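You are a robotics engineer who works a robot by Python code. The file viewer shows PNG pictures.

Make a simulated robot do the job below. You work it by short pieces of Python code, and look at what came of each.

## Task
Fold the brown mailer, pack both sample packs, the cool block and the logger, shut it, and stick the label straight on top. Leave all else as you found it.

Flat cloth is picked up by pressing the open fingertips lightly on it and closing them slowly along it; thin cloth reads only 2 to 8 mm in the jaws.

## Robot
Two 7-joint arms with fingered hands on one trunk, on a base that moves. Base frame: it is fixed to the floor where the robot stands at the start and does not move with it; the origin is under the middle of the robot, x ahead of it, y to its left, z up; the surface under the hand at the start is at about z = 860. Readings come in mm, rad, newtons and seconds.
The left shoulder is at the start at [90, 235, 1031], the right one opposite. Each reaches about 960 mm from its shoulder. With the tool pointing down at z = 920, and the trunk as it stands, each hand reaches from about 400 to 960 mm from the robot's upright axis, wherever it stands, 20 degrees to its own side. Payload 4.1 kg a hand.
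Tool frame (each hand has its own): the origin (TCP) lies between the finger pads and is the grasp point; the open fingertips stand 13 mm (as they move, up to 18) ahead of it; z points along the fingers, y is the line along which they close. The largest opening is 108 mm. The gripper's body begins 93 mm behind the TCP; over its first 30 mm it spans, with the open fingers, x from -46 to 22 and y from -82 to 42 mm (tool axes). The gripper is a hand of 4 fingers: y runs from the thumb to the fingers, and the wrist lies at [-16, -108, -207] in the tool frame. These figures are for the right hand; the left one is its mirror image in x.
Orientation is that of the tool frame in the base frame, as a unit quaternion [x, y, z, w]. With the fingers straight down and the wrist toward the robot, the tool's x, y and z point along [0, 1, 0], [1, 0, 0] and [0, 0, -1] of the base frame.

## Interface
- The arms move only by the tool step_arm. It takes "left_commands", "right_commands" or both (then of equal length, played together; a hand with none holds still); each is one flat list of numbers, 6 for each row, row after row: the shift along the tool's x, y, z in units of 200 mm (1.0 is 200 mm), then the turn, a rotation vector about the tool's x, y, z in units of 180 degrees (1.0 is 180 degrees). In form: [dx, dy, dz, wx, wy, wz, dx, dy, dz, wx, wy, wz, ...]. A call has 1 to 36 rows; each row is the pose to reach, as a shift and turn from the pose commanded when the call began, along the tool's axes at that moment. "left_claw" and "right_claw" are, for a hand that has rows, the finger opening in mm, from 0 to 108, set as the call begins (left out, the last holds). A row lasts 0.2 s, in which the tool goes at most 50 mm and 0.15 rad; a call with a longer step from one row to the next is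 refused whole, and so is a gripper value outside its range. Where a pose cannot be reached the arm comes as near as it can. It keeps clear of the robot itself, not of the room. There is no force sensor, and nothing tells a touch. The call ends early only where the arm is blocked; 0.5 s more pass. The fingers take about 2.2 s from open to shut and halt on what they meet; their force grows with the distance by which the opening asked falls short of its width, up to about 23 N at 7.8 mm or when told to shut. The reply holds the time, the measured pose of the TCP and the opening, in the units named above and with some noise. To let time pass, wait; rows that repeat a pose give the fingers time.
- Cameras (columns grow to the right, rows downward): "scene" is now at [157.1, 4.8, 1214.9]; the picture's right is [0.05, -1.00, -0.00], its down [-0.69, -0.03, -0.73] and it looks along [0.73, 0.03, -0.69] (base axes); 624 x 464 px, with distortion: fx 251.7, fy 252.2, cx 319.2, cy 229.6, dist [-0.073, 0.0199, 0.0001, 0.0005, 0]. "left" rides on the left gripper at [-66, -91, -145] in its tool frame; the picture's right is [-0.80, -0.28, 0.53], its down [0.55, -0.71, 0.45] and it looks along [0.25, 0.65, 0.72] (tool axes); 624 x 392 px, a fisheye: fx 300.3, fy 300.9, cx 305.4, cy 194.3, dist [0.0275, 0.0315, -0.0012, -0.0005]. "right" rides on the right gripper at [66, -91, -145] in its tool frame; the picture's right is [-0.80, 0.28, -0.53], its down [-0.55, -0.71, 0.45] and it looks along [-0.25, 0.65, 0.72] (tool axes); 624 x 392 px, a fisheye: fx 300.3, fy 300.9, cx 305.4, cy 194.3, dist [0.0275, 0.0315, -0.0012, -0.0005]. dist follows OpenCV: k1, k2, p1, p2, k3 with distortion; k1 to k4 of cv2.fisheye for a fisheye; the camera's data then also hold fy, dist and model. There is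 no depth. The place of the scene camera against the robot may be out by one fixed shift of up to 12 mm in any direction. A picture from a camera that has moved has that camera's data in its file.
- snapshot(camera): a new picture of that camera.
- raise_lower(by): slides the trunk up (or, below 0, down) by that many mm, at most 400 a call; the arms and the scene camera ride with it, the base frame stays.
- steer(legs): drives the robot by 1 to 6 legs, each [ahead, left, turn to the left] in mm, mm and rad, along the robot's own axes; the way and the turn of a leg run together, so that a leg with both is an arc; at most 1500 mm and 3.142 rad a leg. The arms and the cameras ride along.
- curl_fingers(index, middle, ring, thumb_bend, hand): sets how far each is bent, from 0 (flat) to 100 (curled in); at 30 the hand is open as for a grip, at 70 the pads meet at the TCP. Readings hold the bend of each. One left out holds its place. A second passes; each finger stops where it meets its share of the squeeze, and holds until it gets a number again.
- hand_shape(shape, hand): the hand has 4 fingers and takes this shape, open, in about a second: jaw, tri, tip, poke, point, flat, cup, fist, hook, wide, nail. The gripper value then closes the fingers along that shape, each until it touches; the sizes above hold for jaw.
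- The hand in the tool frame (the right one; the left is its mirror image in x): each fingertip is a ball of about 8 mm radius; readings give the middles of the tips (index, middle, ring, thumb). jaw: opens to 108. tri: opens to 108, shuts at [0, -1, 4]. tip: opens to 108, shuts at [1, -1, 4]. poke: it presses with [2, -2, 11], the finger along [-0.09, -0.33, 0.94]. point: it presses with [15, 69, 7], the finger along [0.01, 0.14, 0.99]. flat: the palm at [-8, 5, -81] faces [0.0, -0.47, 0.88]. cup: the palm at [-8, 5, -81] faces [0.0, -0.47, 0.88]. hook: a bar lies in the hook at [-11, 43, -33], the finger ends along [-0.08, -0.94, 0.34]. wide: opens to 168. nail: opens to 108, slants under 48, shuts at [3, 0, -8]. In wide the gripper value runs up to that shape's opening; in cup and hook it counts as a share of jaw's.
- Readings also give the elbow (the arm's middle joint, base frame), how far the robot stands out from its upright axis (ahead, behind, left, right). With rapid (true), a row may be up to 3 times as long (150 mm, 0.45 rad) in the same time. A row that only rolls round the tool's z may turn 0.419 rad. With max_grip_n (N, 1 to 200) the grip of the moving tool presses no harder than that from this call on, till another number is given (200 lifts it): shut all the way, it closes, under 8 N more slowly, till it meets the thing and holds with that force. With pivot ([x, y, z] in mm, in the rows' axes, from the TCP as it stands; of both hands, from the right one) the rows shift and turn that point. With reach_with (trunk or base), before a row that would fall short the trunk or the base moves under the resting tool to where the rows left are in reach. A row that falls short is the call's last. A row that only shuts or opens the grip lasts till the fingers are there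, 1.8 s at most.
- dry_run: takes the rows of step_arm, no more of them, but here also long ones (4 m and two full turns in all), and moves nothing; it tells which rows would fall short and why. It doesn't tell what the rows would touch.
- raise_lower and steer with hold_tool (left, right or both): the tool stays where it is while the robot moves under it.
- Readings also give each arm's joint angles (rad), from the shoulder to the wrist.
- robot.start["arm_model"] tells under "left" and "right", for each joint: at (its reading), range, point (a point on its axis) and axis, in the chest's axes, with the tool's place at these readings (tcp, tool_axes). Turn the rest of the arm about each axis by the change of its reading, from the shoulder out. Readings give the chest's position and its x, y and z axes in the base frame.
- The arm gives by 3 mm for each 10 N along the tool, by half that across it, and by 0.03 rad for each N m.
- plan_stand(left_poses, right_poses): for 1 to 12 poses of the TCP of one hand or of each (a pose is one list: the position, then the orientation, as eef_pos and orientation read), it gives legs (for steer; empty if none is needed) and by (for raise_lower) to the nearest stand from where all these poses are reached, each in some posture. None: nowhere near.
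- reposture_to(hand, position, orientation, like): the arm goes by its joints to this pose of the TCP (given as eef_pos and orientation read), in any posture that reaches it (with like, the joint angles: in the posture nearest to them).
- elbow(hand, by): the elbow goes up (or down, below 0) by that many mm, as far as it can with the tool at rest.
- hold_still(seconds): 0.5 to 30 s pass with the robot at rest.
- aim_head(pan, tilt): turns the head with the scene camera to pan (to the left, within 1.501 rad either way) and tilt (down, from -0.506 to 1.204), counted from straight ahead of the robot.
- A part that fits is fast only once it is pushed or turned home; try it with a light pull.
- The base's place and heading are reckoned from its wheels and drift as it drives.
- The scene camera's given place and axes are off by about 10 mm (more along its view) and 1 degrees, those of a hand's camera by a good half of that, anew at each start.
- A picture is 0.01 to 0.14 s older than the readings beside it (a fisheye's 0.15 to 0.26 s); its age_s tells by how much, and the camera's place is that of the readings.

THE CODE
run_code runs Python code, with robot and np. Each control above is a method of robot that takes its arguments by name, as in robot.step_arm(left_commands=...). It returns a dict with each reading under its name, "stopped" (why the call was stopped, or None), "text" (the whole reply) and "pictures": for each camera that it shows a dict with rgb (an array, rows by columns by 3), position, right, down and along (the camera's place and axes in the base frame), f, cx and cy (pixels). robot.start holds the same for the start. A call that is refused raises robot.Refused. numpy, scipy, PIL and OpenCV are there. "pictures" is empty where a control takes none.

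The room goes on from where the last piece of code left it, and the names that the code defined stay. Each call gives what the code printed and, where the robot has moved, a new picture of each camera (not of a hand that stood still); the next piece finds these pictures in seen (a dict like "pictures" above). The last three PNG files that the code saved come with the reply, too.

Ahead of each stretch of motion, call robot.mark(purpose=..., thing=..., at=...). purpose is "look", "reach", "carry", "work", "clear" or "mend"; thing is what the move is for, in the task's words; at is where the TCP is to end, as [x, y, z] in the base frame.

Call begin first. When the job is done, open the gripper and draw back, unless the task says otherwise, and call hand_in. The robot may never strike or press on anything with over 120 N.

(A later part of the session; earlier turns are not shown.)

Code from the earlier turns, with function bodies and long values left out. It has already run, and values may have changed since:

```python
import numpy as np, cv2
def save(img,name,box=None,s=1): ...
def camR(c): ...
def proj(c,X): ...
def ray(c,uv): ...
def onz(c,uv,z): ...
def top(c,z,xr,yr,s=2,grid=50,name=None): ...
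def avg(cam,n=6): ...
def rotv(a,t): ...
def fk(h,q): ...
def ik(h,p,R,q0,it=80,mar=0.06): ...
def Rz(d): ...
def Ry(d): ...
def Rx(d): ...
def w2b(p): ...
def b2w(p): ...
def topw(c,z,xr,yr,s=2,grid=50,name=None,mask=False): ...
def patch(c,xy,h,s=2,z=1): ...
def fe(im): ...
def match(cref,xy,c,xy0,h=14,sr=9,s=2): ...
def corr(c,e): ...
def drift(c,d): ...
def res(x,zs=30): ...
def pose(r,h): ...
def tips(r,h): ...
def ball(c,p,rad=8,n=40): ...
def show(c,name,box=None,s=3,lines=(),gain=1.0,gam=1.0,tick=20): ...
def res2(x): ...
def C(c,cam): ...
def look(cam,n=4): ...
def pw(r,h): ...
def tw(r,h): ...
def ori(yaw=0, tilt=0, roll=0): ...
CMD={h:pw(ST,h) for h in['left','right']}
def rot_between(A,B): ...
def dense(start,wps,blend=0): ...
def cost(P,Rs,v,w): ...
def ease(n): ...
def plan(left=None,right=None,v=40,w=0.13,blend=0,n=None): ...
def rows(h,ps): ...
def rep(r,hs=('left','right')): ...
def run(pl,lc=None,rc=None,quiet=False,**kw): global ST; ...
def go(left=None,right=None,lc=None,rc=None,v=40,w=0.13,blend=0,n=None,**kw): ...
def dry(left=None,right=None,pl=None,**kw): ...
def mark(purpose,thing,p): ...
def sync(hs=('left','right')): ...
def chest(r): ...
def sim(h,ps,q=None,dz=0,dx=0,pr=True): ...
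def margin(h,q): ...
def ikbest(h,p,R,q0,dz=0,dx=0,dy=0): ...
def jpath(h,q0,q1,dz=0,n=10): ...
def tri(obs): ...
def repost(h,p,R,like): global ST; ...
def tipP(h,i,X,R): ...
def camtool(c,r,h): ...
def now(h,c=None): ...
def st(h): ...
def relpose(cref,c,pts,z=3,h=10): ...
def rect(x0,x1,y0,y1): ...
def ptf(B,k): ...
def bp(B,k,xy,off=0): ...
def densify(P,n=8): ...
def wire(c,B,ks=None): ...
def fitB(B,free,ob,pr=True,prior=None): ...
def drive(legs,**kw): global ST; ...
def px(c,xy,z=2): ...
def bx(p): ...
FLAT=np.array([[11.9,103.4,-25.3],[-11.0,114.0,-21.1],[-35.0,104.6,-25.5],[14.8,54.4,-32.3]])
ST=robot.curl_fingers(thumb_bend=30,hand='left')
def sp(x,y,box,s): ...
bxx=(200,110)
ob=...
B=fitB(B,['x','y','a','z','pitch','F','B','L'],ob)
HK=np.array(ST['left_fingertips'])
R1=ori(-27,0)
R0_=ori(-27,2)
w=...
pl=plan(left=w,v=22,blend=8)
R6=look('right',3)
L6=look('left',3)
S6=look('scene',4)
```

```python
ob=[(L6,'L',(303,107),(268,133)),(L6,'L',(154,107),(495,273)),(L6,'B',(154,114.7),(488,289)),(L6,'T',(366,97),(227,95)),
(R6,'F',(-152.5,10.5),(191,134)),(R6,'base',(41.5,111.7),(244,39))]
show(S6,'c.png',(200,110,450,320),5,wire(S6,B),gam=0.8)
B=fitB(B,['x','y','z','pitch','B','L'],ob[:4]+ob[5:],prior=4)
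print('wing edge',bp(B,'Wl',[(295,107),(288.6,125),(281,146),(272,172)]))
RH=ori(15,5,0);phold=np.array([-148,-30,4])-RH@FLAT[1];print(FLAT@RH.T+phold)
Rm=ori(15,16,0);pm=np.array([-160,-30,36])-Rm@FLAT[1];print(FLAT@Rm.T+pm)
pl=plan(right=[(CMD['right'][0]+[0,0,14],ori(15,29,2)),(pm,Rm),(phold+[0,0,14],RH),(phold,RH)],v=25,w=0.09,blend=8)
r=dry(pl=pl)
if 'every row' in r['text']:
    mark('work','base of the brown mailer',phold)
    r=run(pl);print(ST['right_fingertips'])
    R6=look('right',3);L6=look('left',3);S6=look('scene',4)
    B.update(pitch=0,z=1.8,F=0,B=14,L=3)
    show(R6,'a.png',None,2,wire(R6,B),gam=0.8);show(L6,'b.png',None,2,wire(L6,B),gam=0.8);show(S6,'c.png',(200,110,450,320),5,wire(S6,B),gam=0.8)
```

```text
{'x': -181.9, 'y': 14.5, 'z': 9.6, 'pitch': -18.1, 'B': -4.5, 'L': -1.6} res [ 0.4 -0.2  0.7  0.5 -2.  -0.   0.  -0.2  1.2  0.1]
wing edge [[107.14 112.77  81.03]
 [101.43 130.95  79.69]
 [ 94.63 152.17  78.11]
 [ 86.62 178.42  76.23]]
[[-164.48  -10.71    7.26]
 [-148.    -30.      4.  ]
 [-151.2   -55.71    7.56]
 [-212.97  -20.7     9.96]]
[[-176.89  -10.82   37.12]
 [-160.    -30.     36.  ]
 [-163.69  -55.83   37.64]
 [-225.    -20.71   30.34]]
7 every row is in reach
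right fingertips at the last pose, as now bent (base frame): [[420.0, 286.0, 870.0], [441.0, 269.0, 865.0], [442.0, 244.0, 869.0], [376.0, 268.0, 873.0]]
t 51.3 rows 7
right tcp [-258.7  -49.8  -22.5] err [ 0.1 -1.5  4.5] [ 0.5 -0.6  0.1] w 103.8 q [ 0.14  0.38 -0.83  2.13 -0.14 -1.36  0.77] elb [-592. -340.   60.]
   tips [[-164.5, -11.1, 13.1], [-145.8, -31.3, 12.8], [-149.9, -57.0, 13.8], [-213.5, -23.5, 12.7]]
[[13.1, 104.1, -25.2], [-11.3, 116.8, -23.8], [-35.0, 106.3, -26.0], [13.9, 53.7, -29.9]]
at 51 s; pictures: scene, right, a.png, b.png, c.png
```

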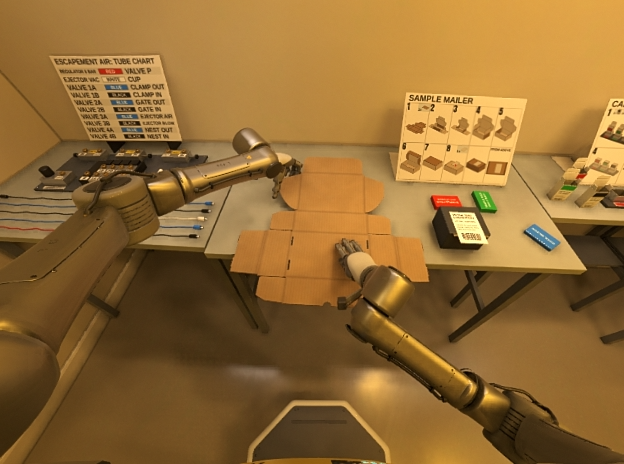

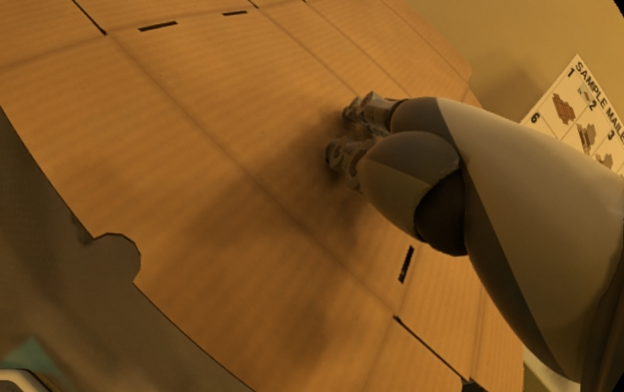

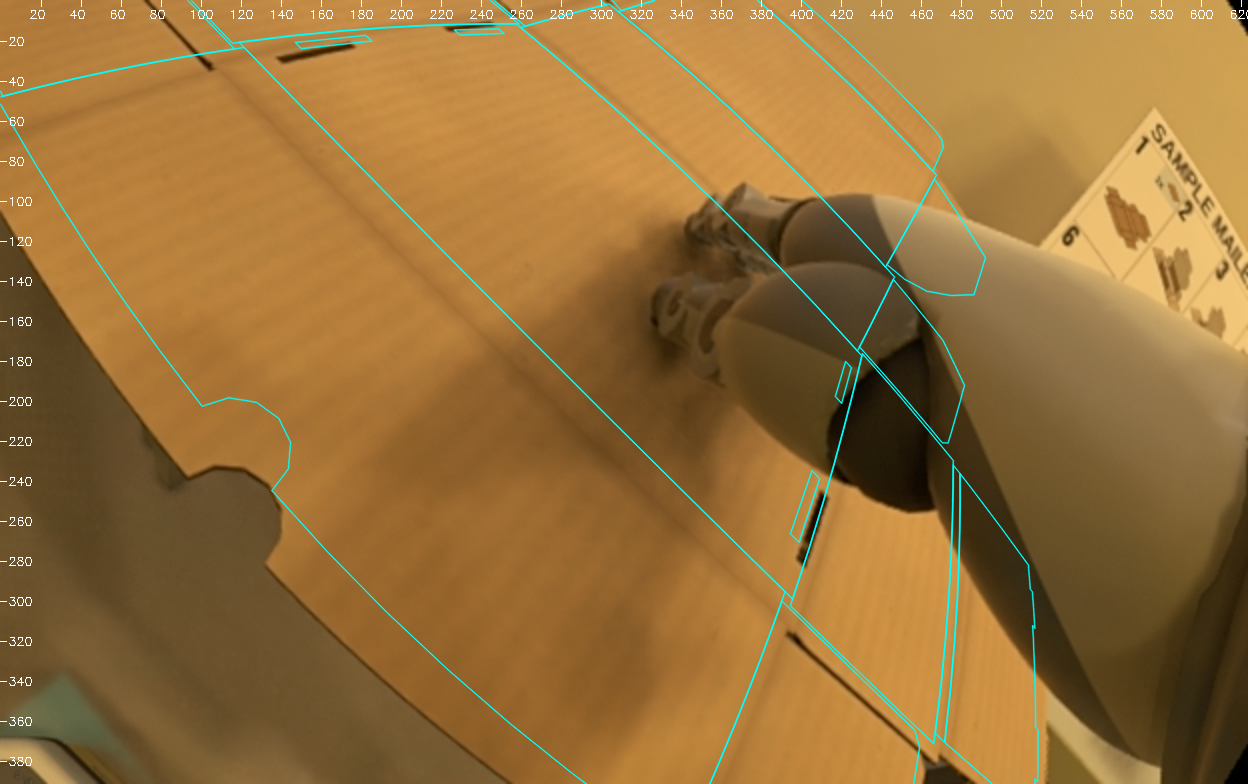

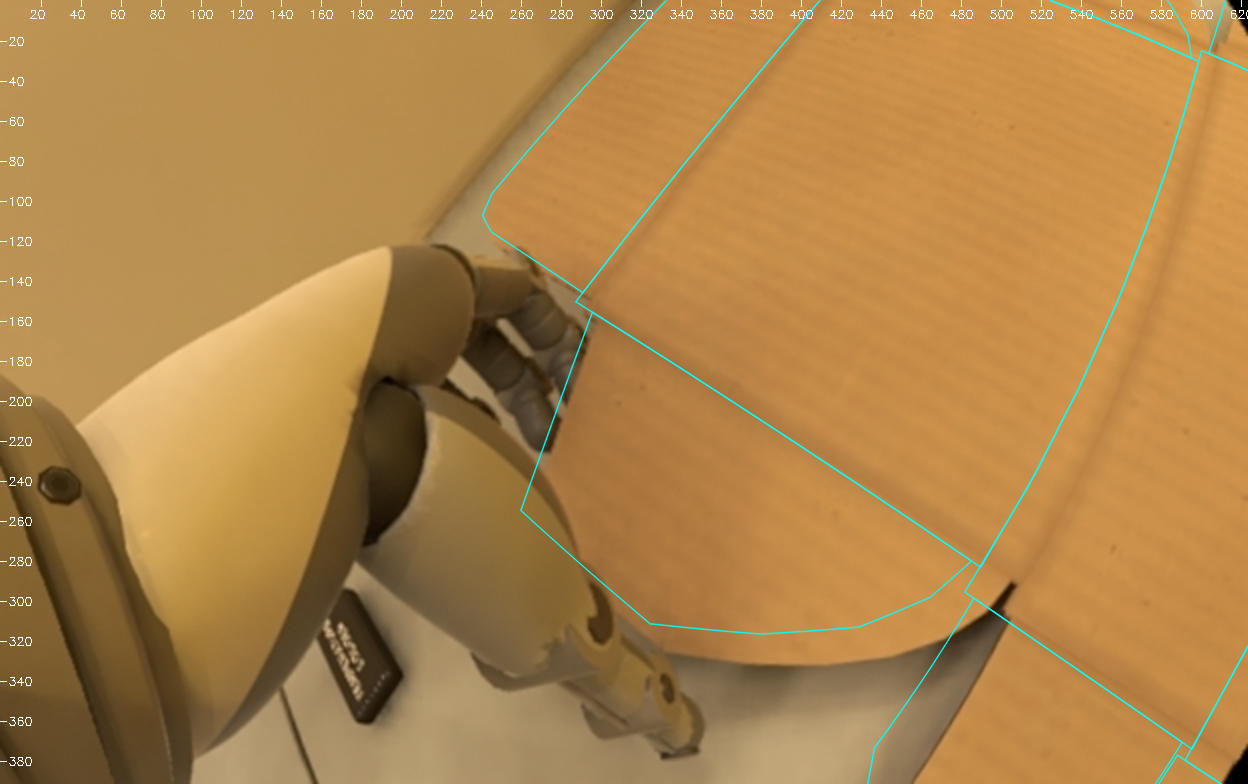

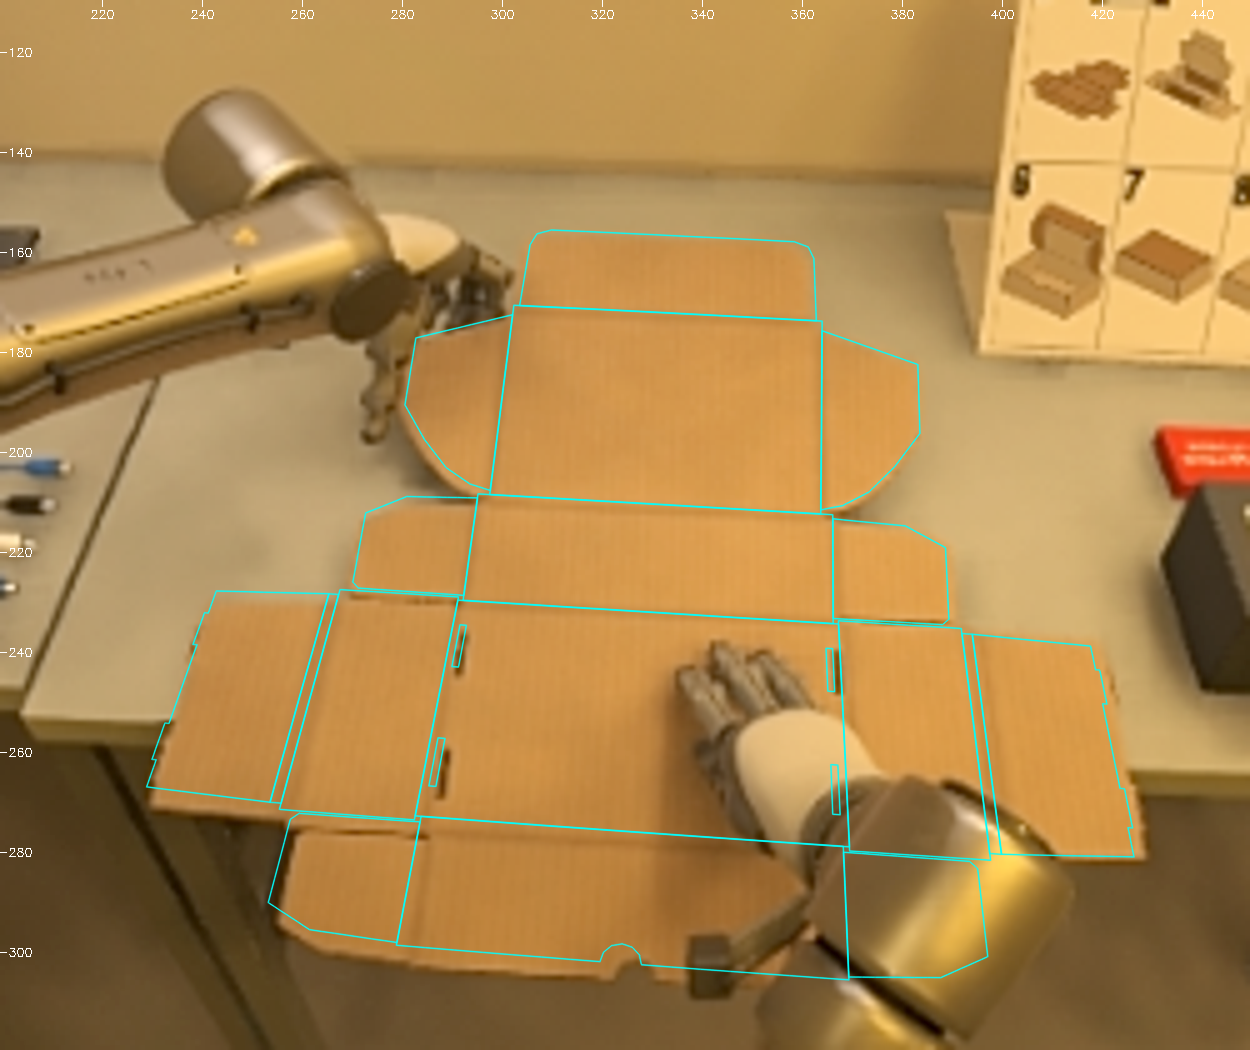

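```python
ob=[(L6,'L',(303,107),(291.5,149)),(L6,'L',(154,107),(506,291)),(L6,'B',(154,114.7),(499.5,307)),(L6,'T',(366,97),(242,108)),
(R6,'F',(-152.5,10.5),(93,238)),(R6,'F',(-152.5,-10.5),(132,282)),(R6,'base',(41.5,111.7),(235,13)),(R6,'base',(-41.5,111.7),(157,25.5)),(R6,'base',(-57.5,-111.7),(400,281)),(R6,'base',(-25.5,-111.7),(411,246)),
(S6,'Ir',(-72,-271.8),sp(1144,858,bxx,5)),(S6,'Il',(-72,271.8),sp(151,805,bxx,5))]
B=fitB(B,['x','y','a','B','L','F'],ob,prior=10)
print('wing edge',bp(B,'Wl',[(295,107),(288.6,125),(281,146),(272,172)]));rep(ST)
print(bp(B,'base',[(77,125)]))
```

```text
{'x': -190.3, 'y': 10.8, 'a': -0.6, 'B': 13.2, 'L': 5.6, 'F': -7.1} res [ 0.8  5.2  1.4  0.7  0.1 -2.5 -2.  -0.2  1.4  0.3 -1.3 -2.3 -0.2  4.1  2.2 -1.   0.6 -0.2 -0.5  0.6  0.2  0.8 -0.5  0.6]
wing edge [[ 96.18 114.64  65.09]
 [ 90.32 132.71  63.02]
 [ 83.36 153.78  60.56]
 [ 75.13 179.87  57.64]]
left tcp [ 64.3 162.5  36.8] err [-0.4 -1.4  0.6] [-0.3 -0.2 -0.1] w 88.3 q [ 1.15  0.54 -1.25  1.1   1.1  -0.73  0.37] elb [-335.  369.  314.]
   tips [[94.6, 137.2, 53.4], [104.9, 154.0, 47.7], [107.4, 175.2, 54.0], [12.7, 197.4, 34.3]]
right tcp [-258.7  -49.8  -22.5] err [ 0.1 -1.5  4.5] [ 0.5 -0.6  0.1] w 103.8 q [ 0.14  0.38 -0.83  2.13 -0.14 -1.36  0.77] elb [-592. -340.   60.]
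   tips [[-164.5, -11.1, 13.1], [-145.8, -31.3, 12.8], [-149.9, -57.0, 13.8], [-213.5, -23.5, 12.7]]
[[-111.97  134.91    1.8 ]]
at 51 s; pictures: none, as the robot has not moved
```

```python
HK=np.array([[-9.3,38.8,-15.8],[10.9,40.1,-10.7],[30.9,32.7,-17.2],[7.5,-61.8,2.2]])
def arcB(ph,r=191,Y=136):
    return np.array([-112+r*np.cos(np.radians(ph)),Y,2+r*np.sin(np.radians(ph))])
def oB(ph): return ori(np.interp(ph,[15,60,120],[-27,-22,-20]),np.interp(ph,[15,50,120],[0,0,-18]))
w=[(arcB(ph)-oB(ph)@HK[0],oB(ph)) for ph in [15]+list(range(20,96,5))]
w2=[(arcB(ph)-oB(ph)@HK[0],oB(ph)) for ph in range(100,136,5)]
dry(left=w+w2,v=30)
pl=plan(left=w,right=[(CMD['right'][0]+[0,0,-1.5],RH)],v=24,blend=6)
r=dry(pl=pl)
if 'every row' in r['text']:
    mark('work','back wall of the brown mailer',w[-1][0])
    r=run(pl)
    R6=look('right',3);L6=look('left',3);S6=look('scene',4)
    B.update(B=92,L=8,F=0)
    show(R6,'a.png',None,2,wire(R6,B),gam=0.8);show(L6,'b.png',None,2,wire(L6,B),gam=0.8);show(S6,'c.png',(200,110,450,320),5,wire(S6,B),gam=0.8)
```

```text
17 every row is in reach
left fingertips at the last pose, as now bent (base frame): [[312.0, 415.0, 997.0], [315.0, 435.0, 992.0], [314.0, 456.0, 999.0], [216.0, 448.0, 1010.0]]
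15 every row is in reach
left fingertips at the last pose, as now bent (base frame): [[429.0, 437.0, 1052.0], [432.0, 457.0, 1047.0], [430.0, 477.0, 1054.0], [332.0, 471.0, 1054.0]]
right fingertips at the last pose, as now bent (base frame): [[420.0, 286.0, 868.0], [443.0, 269.0, 867.0], [442.0, 244.0, 868.0], [374.0, 266.0, 868.0]]
t 55.5 rows 15
left tcp [-163.4  158.5  182.8] err [ 0.4 -0.9 -1.8] [-0.  -0.2  0.1] w 88.9 q [ 1.18  0.95 -1.16  2.12  1.05 -1.33  1.03] elb [-388.  497.  387.]
   tips [[-127.6, 135.4, 190.9], [-120.8, 154.0, 185.4], [-119.3, 174.8, 193.3], [-217.9, 187.1, 192.8]]
right tcp [-258.9  -49.4  -25.5] err [-0.1 -1.1  3. ] [ 0.5 -1.   0.3] w 103.8 q [ 0.13  0.38 -0.84  2.12 -0.15 -1.34  0.77] elb [-594. -341.   63.]
   tips [[-165.1, -10.2, 10.7], [-146.4, -31.1, 12.5], [-150.4, -56.0, 11.6], [-213.4, -21.3, 11.1]]
at 56 s; pictures: scene, left, a.png, b.png, c.png
```

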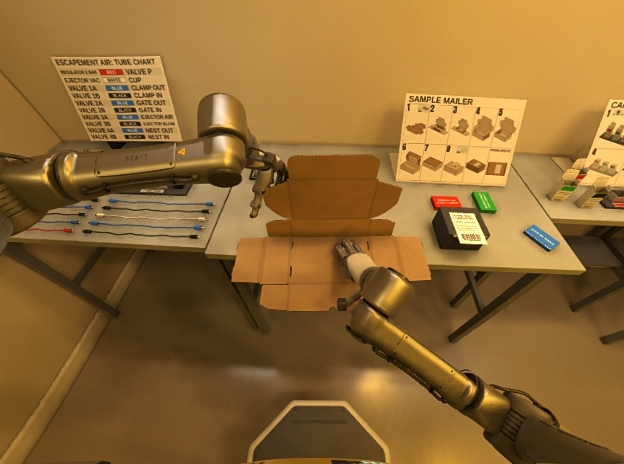

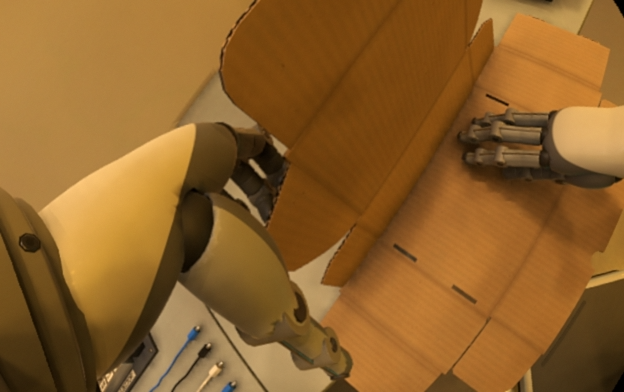

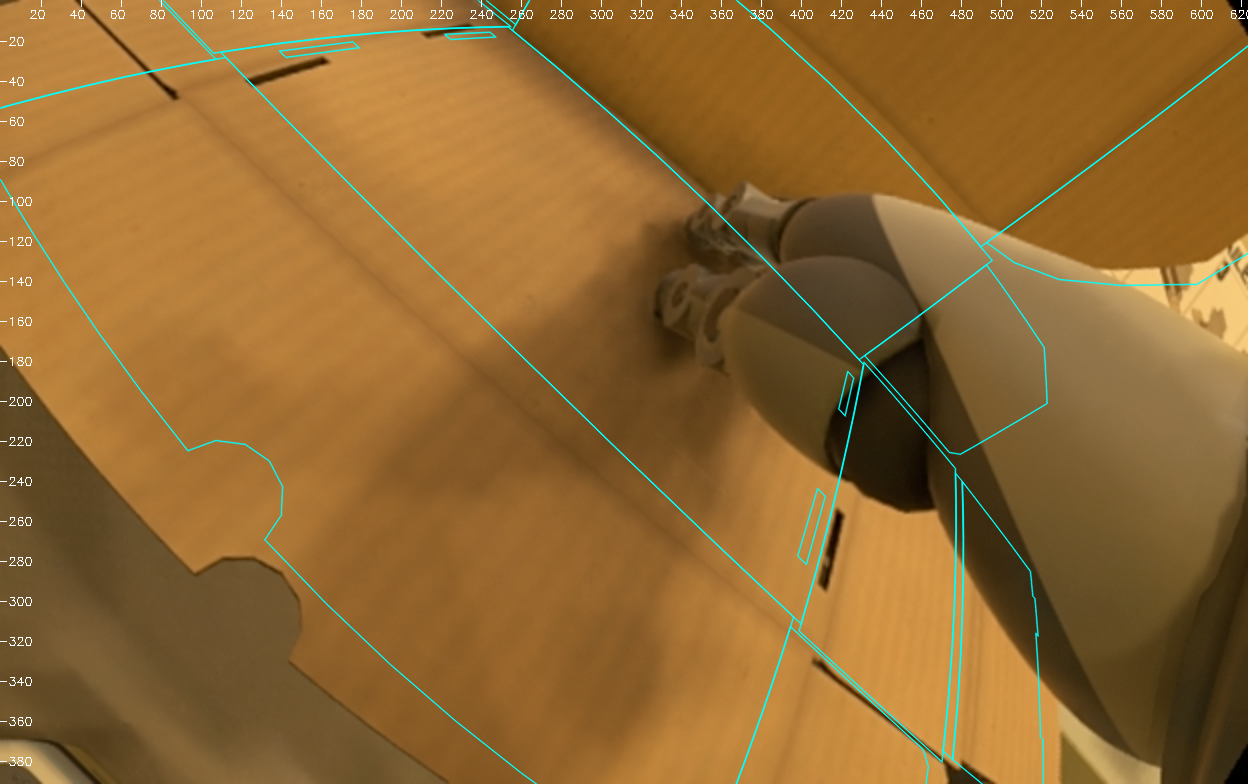

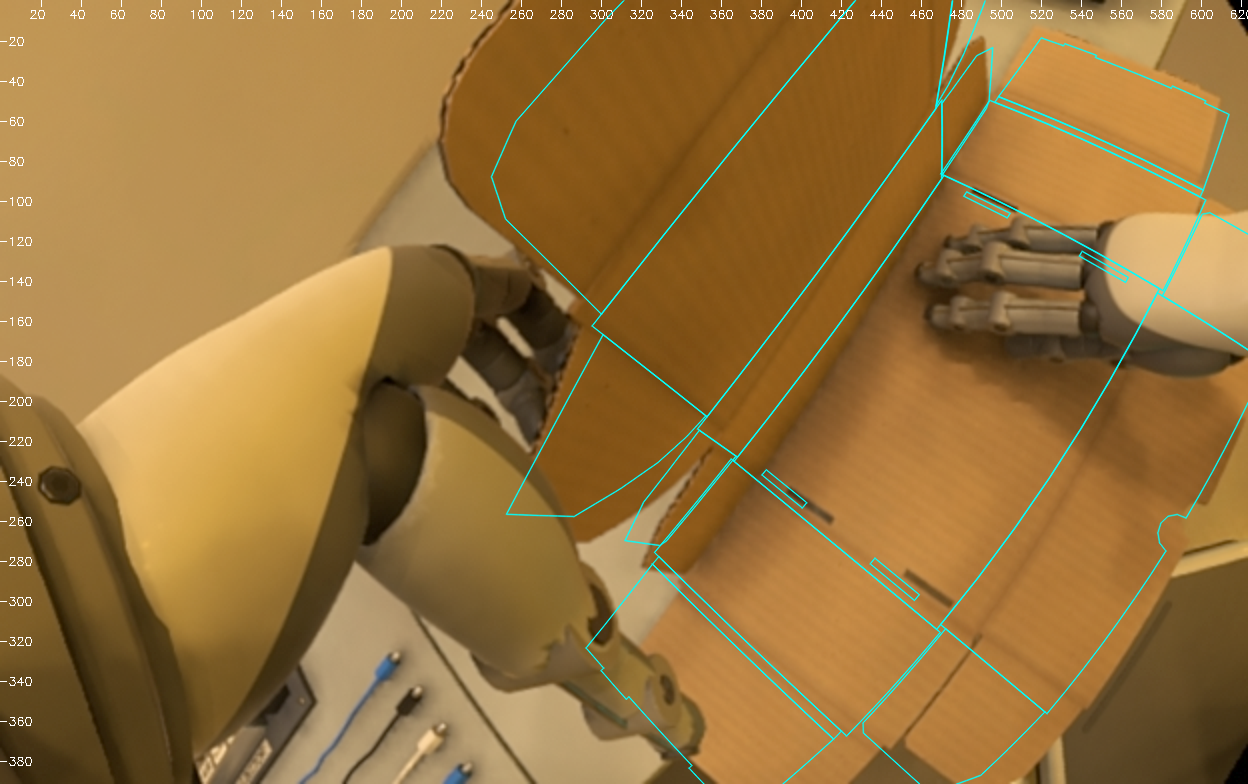

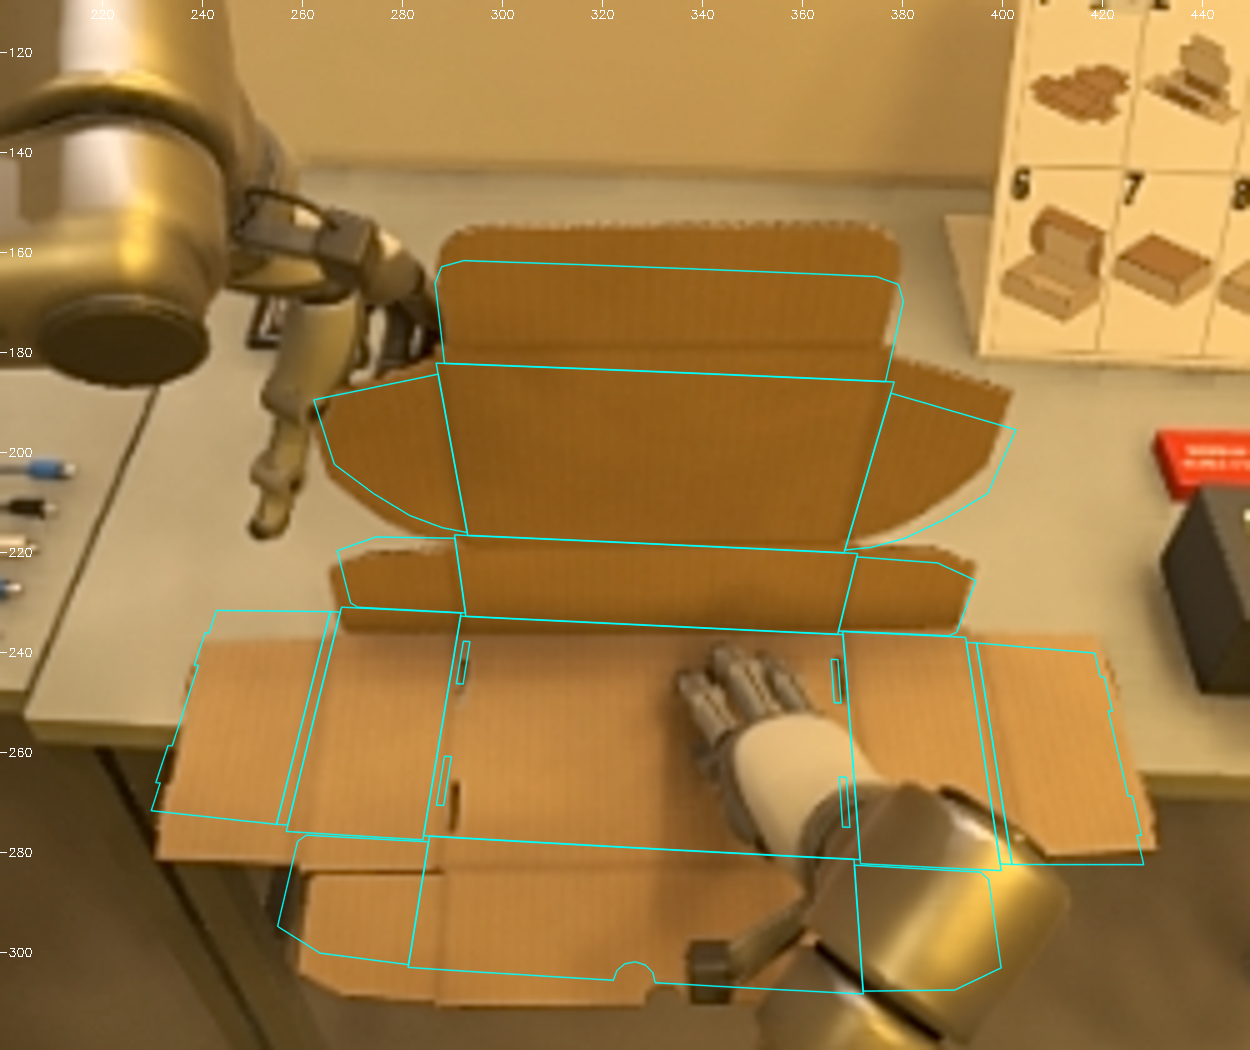

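```python
ob=[(L6,'L',(303,107),(284,150)),(L6,'L',(154,107),(358,217)),(L6,'T',(366,97),(221,70)),(L6,'base',(41.5,111.7),(405,253)),(L6,'base',(-41.5,111.7),(464,293)),(L6,'base',(41.5,-111.7),(497,99)),(L6,'Ir',(72,-271.8),(518,13)),(L6,'Ir',(-72,-271.8),(609,48)),(L6,'EBl',(135,186),(321,282)),(L6,'EBr',(135,-186),(490,18)),
(R6,'F',(-152.5,10.5),(97,286)),(R6,'F',(-152.5,-10.5),(144,330)),(R6,'base',(41.5,111.7),(222,15)),(R6,'base',(-41.5,111.7),(143,35)),(R6,'base',(-57.5,-111.7),(410,293)),(R6,'base',(-25.5,-111.7),(419,255)),
(S6,'Ir',(-72,-271.8),sp(1155,848,bxx,5)),(S6,'Il',(-72,271.8),sp(156,858,bxx,5)),(S6,'Wr',(272,-172),sp(1012,390,bxx,5)),(S6,'L',(303,-107),sp(888,345,bxx,5)),(S6,'T',(370,0),sp(665,224,bxx,5)),(S6,'EBr',(135,-186),sp(975,564,bxx,5)),(S6,'EBl',(135,186),sp(330,568,bxx,5))]
B=fitB(B,['x','y','a','B','L','F','T','pitch','z'],ob,prior=10)
show(L6,'b.png',None,2,wire(L6,B),gam=0.8);
```

```text
{'x': -202.4, 'y': 5.6, 'a': 3.8, 'B': 82.2, 'L': 9.3, 'F': 0.3, 'T': 2.7, 'pitch': -2.5, 'z': 4.2} res [-0.5  3.   0.9 -3.5  0.2 -2.1  0.5 -0.6  2.3  1.4 -0.7  0.9 -3.1  1.   0.8  1.3  0.6  0.  -1.   0.6  0.1  0.3  0.  -0.9  1.9  0.1  0.1 -1.8 -0.   0.3 -1.  -0.3  0.7
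  0.6 -0.1  1.4 -0.3 -0.3  0.7 -0.7  1.3  1.1 -0.3 -0.3 -0.3  0.3]
at 56 s; pictures: b.png
```

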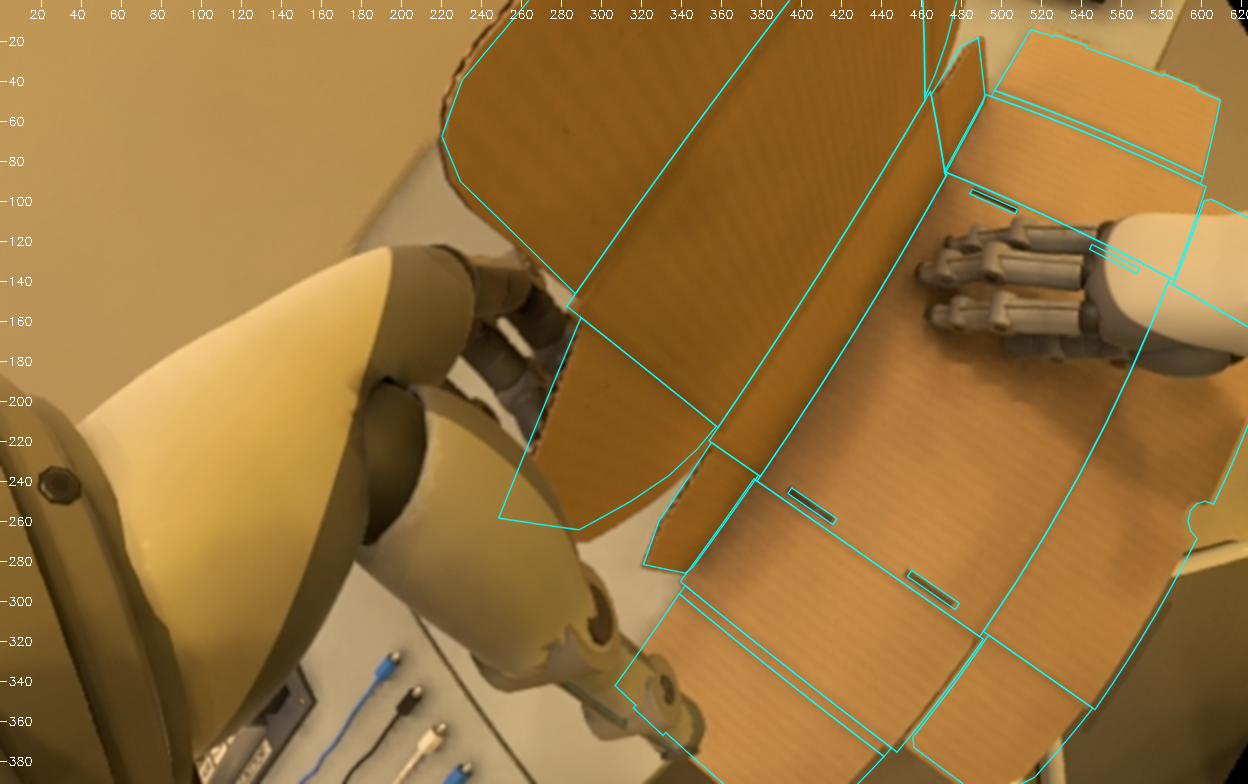

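```python
RH=ori(12,4,0)
def rm(X,R=None): 
    R=RH if R is None else R
    return (np.array(X,float)-R@FLAT[1],R)
pL,RLc=CMD['left']
pl=plan(left=[(pL+[45,0,0],ori(-21,-6)),(pL+[92,2,-6],ori(-22,-2))],right=[rm([-147,-15,6]),rm([-143,60,6]),rm([-132,78,5]),rm([-103,80,5])],v=20,blend=8)
r=dry(pl=pl)
if 'every row' in r['text']:
    mark('mend','brown mailer',pl['right'][-1][0])
    r=run(pl)
    R6=look('right',3);L6=look('left',3);S6=look('scene',4)
    B.update(x=-167,y=10,a=1,B=70,L=0,T=0,pitch=0,z=1.8,F=0)
    show(R6,'a.png',None,2,wire(R6,B),gam=0.8);show(L6,'b.png',None,2,wire(L6,B),gam=0.8);show(S6,'c.png',(200,110,450,320),5,wire(S6,B),gam=0.8)
```

```text
10 every row is in reach
left fingertips at the last pose, as now bent (base frame): [[517.0, 455.0, 1053.0], [521.0, 475.0, 1048.0], [519.0, 496.0, 1054.0], [421.0, 491.0, 1038.0]]
right fingertips at the last pose, as now bent (base frame): [[445.0, 404.0, 872.0], [466.0, 385.0, 871.0], [466.0, 360.0, 871.0], [400.0, 386.0, 873.0]]
t 58.0 rows 10
left tcp [-71.9 159.6 178.6] err [-0.1 -1.8  0. ] [-0.3 -0.  -0.1] w 88.9 q [ 1.17  0.89 -1.17  1.89  0.94 -1.12  0.9 ] elb [-375.  482.  377.]
   tips [[-39.7, 136.4, 193.7], [-30.3, 154.5, 188.0], [-29.4, 175.7, 194.6], [-126.4, 189.8, 178.4]]
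right tcp [-215.2   66.   -21.8] err [-0.2 -1.4  2.2] [ 0.4 -0.5 -0.1] w 103.8 q [ 0.44  0.23 -1.03  1.85 -0.13 -1.46  1.04] elb [-489. -262.   83.]
   tips [[-118.4, 99.7, 11.8], [-103.4, 81.7, 11.0], [-107.9, 53.0, 11.5], [-168.0, 89.8, 14.0]]
at 58 s; pictures: scene, right, left, a.png, b.png, c.png
```

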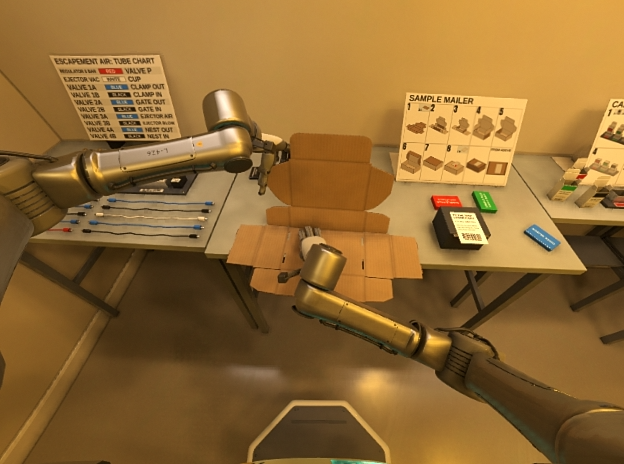

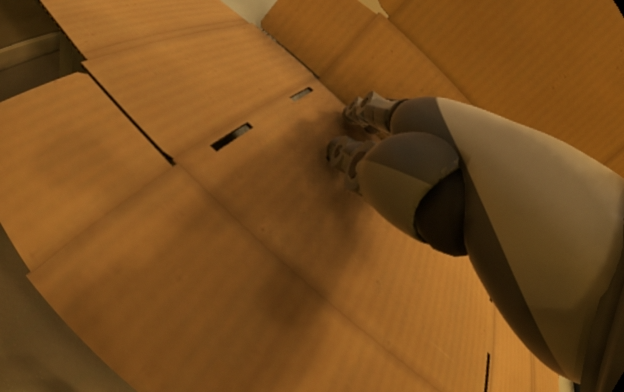

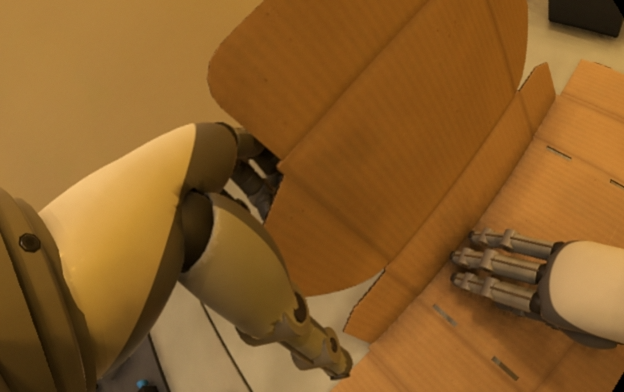

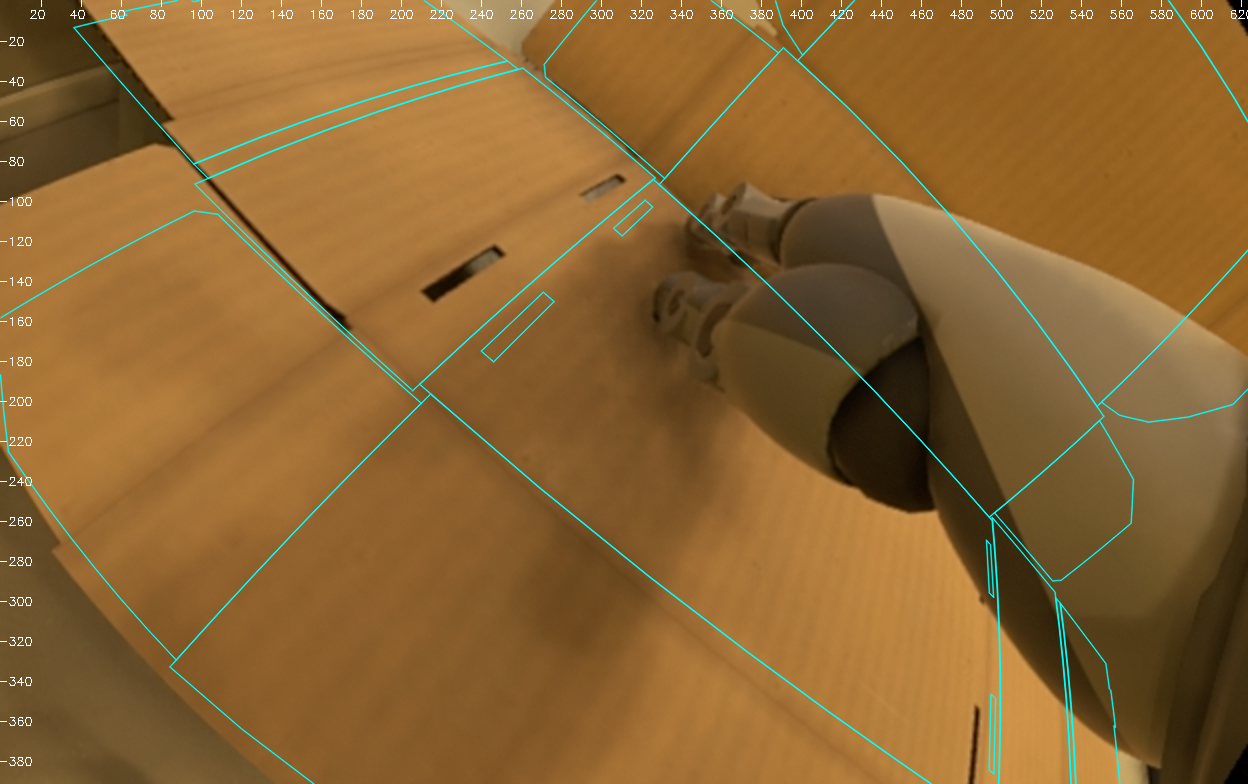

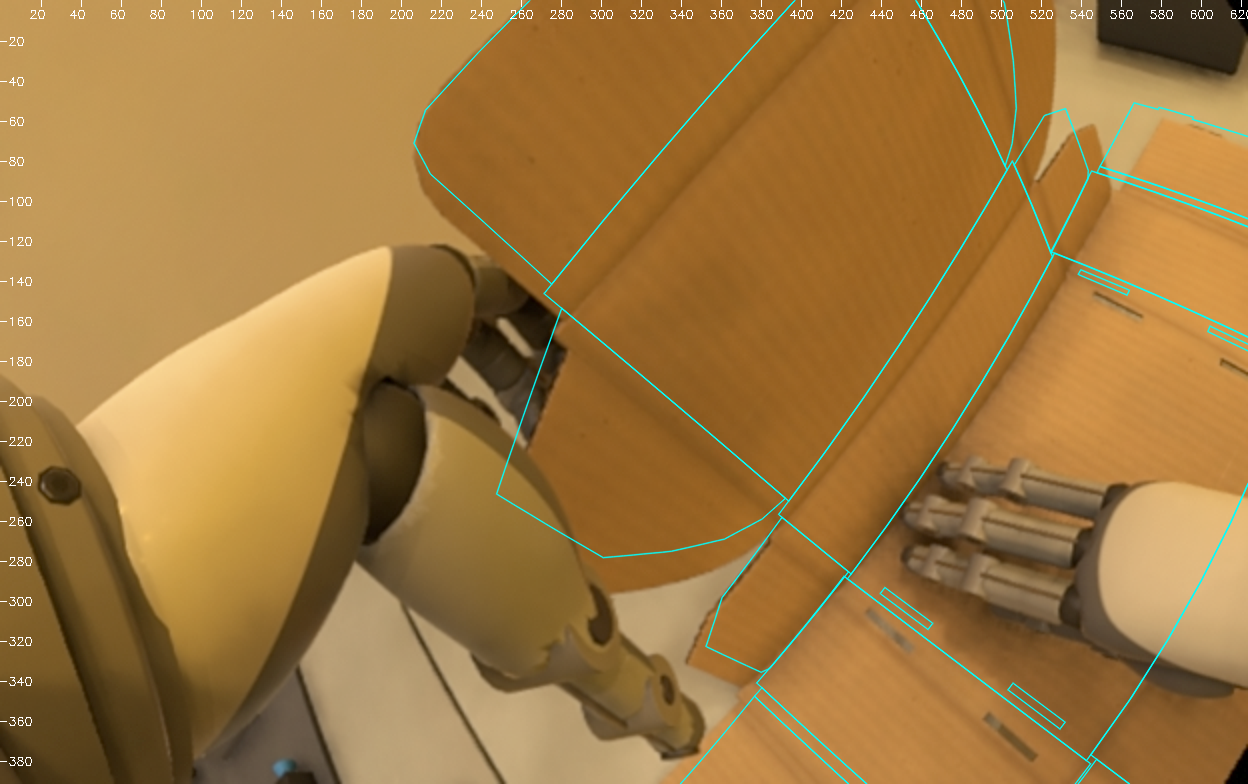

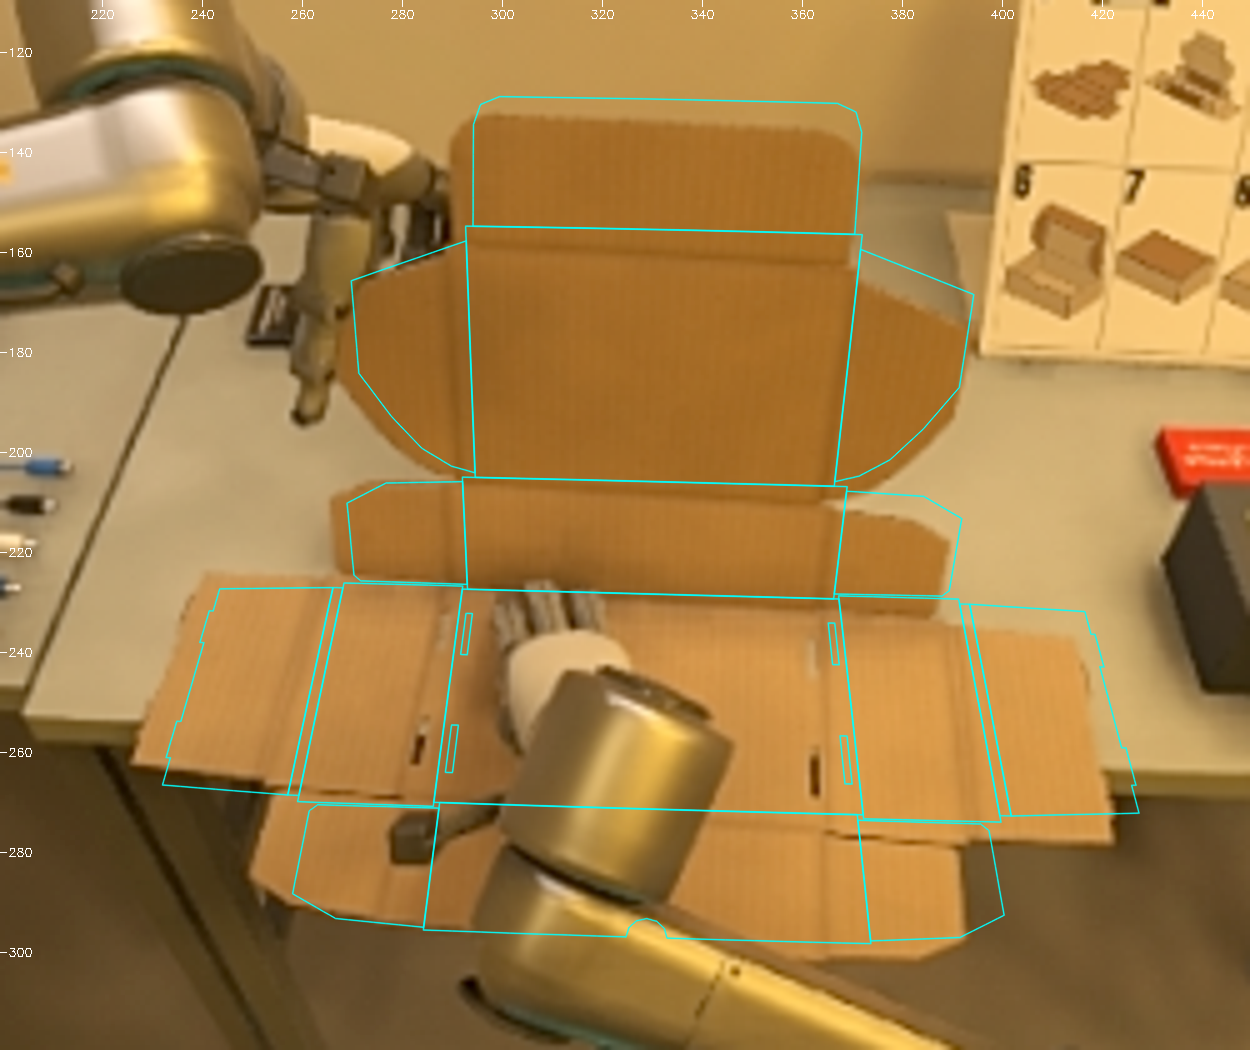

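```python
ob=[(L6,'L',(303,107),(278,165)),(L6,'L',(154,107),(386,266)),(L6,'T',(366,97),(207,80)),(L6,'base',(41.5,111.7),(444,314)),(L6,'base',(-41.5,111.7),(504,367)),(L6,'base',(41.5,-111.7),(558,152)),(L6,'Ir',(72,-271.8),(581,59)),(L6,'EBl',(135,186),(343,330)),(L6,'EBr',(135,-186),(546,62)),
(R6,'F',(-152.5,114.7),(26,274)),(R6,'base',(41.5,111.7),(301,93)),(R6,'base',(-41.5,111.7),(231,136)),(R6,'Sl',(-79.5,193.5),(81,62)),(R6,'B',(154,114.7),(378,13)),
(S6,'Ir',(-72,-271.8),sp(1114,842,bxx,5)),(S6,'Il',(-72,271.8),sp(133,763,bxx,5)),(S6,'Wr',(272,-172),sp(967,330,bxx,5)),(S6,'L',(303,-107),sp(850,267,bxx,5)),(S6,'T',(370,0),sp(655,121,bxx,5)),(S6,'EBr',(135,-186),sp(950,540,bxx,5)),(S6,'EBl',(135,186),sp(331,497,bxx,5))]
B=fitB(B,['x','y','a','B','L','F','T','pitch','z'],ob,prior=10)
def inpanel(B,k,X):
    R,t=ptf(B,k);return (np.array(X)-t)@R
print(inpanel(B,'L',tw(ST,'left')))
show(L6,'b.png',(180,60,420,320),4,[],gam=0.6);
```

```text
{'x': -174.7, 'y': 27.3, 'a': -2.5, 'B': 71.5, 'L': 7.9, 'F': 0.3, 'T': 5.2, 'pitch': 0.0, 'z': 2.7} res [-1.   1.9  2.7 -4.7 -0.4 -0.2  0.3  1.2  1.5  2.5 -0.   2.3 -0.4  1.6  0.2 -0.2 -0.4  1.3  0.5 -0.3  1.4  0.9  1.1 -0.2 -0.2  0.1  3.7 -0.  -0.9  1.5 -0.8  1.   0.5
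 -0.3  0.8 -0.3 -0.9  1.5 -0.5  0.4 -0.4  0.3]
[[275.29 114.93  -6.34]
 [271.21 133.41 -15.77]
 [277.72 154.69 -14.51]
 [243.81 164.5   78.27]]
at 58 s; pictures: b.png
```

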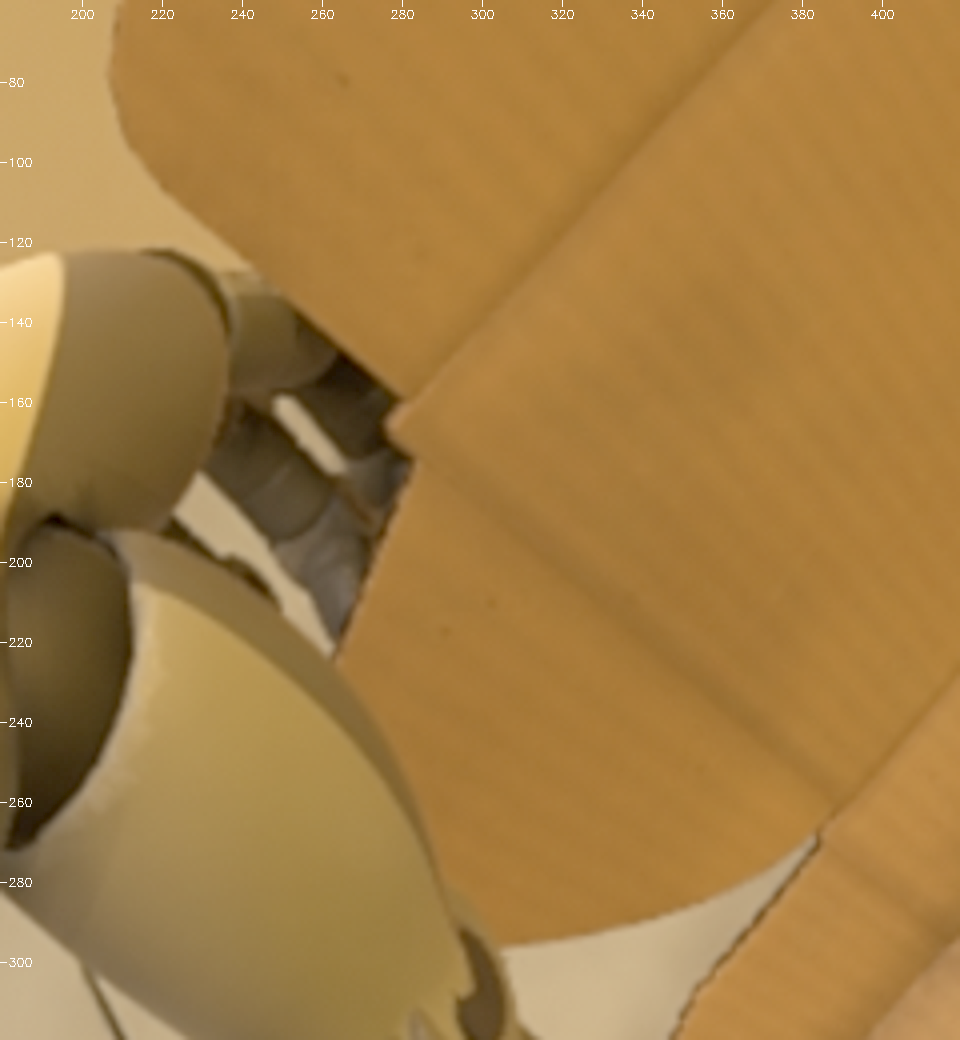

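```python
def arcB(ph,r=194,Y=154):
    return np.array([-92+r*np.cos(np.radians(ph)),Y,2+r*np.sin(np.radians(ph))])
w=[(arcB(ph)-oB(ph)@HK[0],oB(ph)) for ph in [78,85,90,95,100,105,110,115,121]]
pl=plan(left=w,right=[rm([-108,80,4])],v=24,blend=6)
r=dry(pl=pl)
if 'every row' in r['text']:
    mark('work','back wall of the brown mailer',w[-1][0])
    r=run(pl)
    La=look('left',3);Sa=look('scene',3)
    w=[(arcB(ph)-oB(ph)@HK[0],oB(ph)) for ph in [115,110,105,100,95,90,85,80,75]]
    mark('clear','back wall of the brown mailer',w[-1][0])
    r=go(left=w,v=30,blend=6)
    R6=look('right',3);L6=look('left',3);S6=look('scene',4)
    B.update(B=118,L=8,T=0);show(La,'a.png',None,2,wire(La,B),gam=0.8)
    B.update(B=90,L=0,T=0)
    show(L6,'b.png',None,2,wire(L6,B),gam=0.8);show(S6,'c.png',(200,110,450,320),5,wire(S6,B),gam=0.8)
```

```text
9 every row is in reach
left fingertips at the last pose, as now bent (base frame): [[363.0, 443.0, 1028.0], [366.0, 463.0, 1023.0], [364.0, 484.0, 1031.0], [266.0, 476.0, 1041.0]]
right fingertips at the last pose, as now bent (base frame): [[441.0, 403.0, 870.0], [460.0, 388.0, 869.0], [460.0, 359.0, 870.0], [394.0, 385.0, 872.0]]
t 60.4 rows 9
left tcp [-227.7  176.   164.6] err [ 0.3 -1.  -0.7] [-0.3 -0.3  0.1] w 89.0 q [ 1.15  1.01 -1.18  2.27  1.11 -1.39  1.11] elb [-404.  518.  387.]
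   tips [[-190.1, 153.2, 167.6], [-185.0, 172.2, 162.6], [-183.0, 192.7, 171.0], [-281.2, 203.3, 181.2]]
right tcp [-219.4   66.8  -21.6] err [ 0.7 -0.6  3.4] [ 0.4 -0.5  0.1] w 103.8 q [ 0.43  0.23 -1.03  1.86 -0.14 -1.46  1.04] elb [-490. -263.   84.]
   tips [[-122.6, 100.7, 12.0], [-108.1, 78.1, 8.2], [-112.0, 54.1, 11.7], [-172.1, 90.7, 14.2]]
t 62.3 rows 7
left tcp [-76.2 176.4 177.7] err [-0.3 -1.  -0.3] [-0.   0.2  0. ] w 88.4 q [ 1.19  0.9  -1.16  1.87  1.05 -1.18  0.84] elb [-375.  482.  381.]
   tips [[-42.4, 153.6, 189.4], [-34.0, 171.5, 183.7], [-32.8, 192.6, 191.0], [-130.8, 206.0, 182.6]]
at 62 s; pictures: scene, right, left, a.png, b.png, c.png
```

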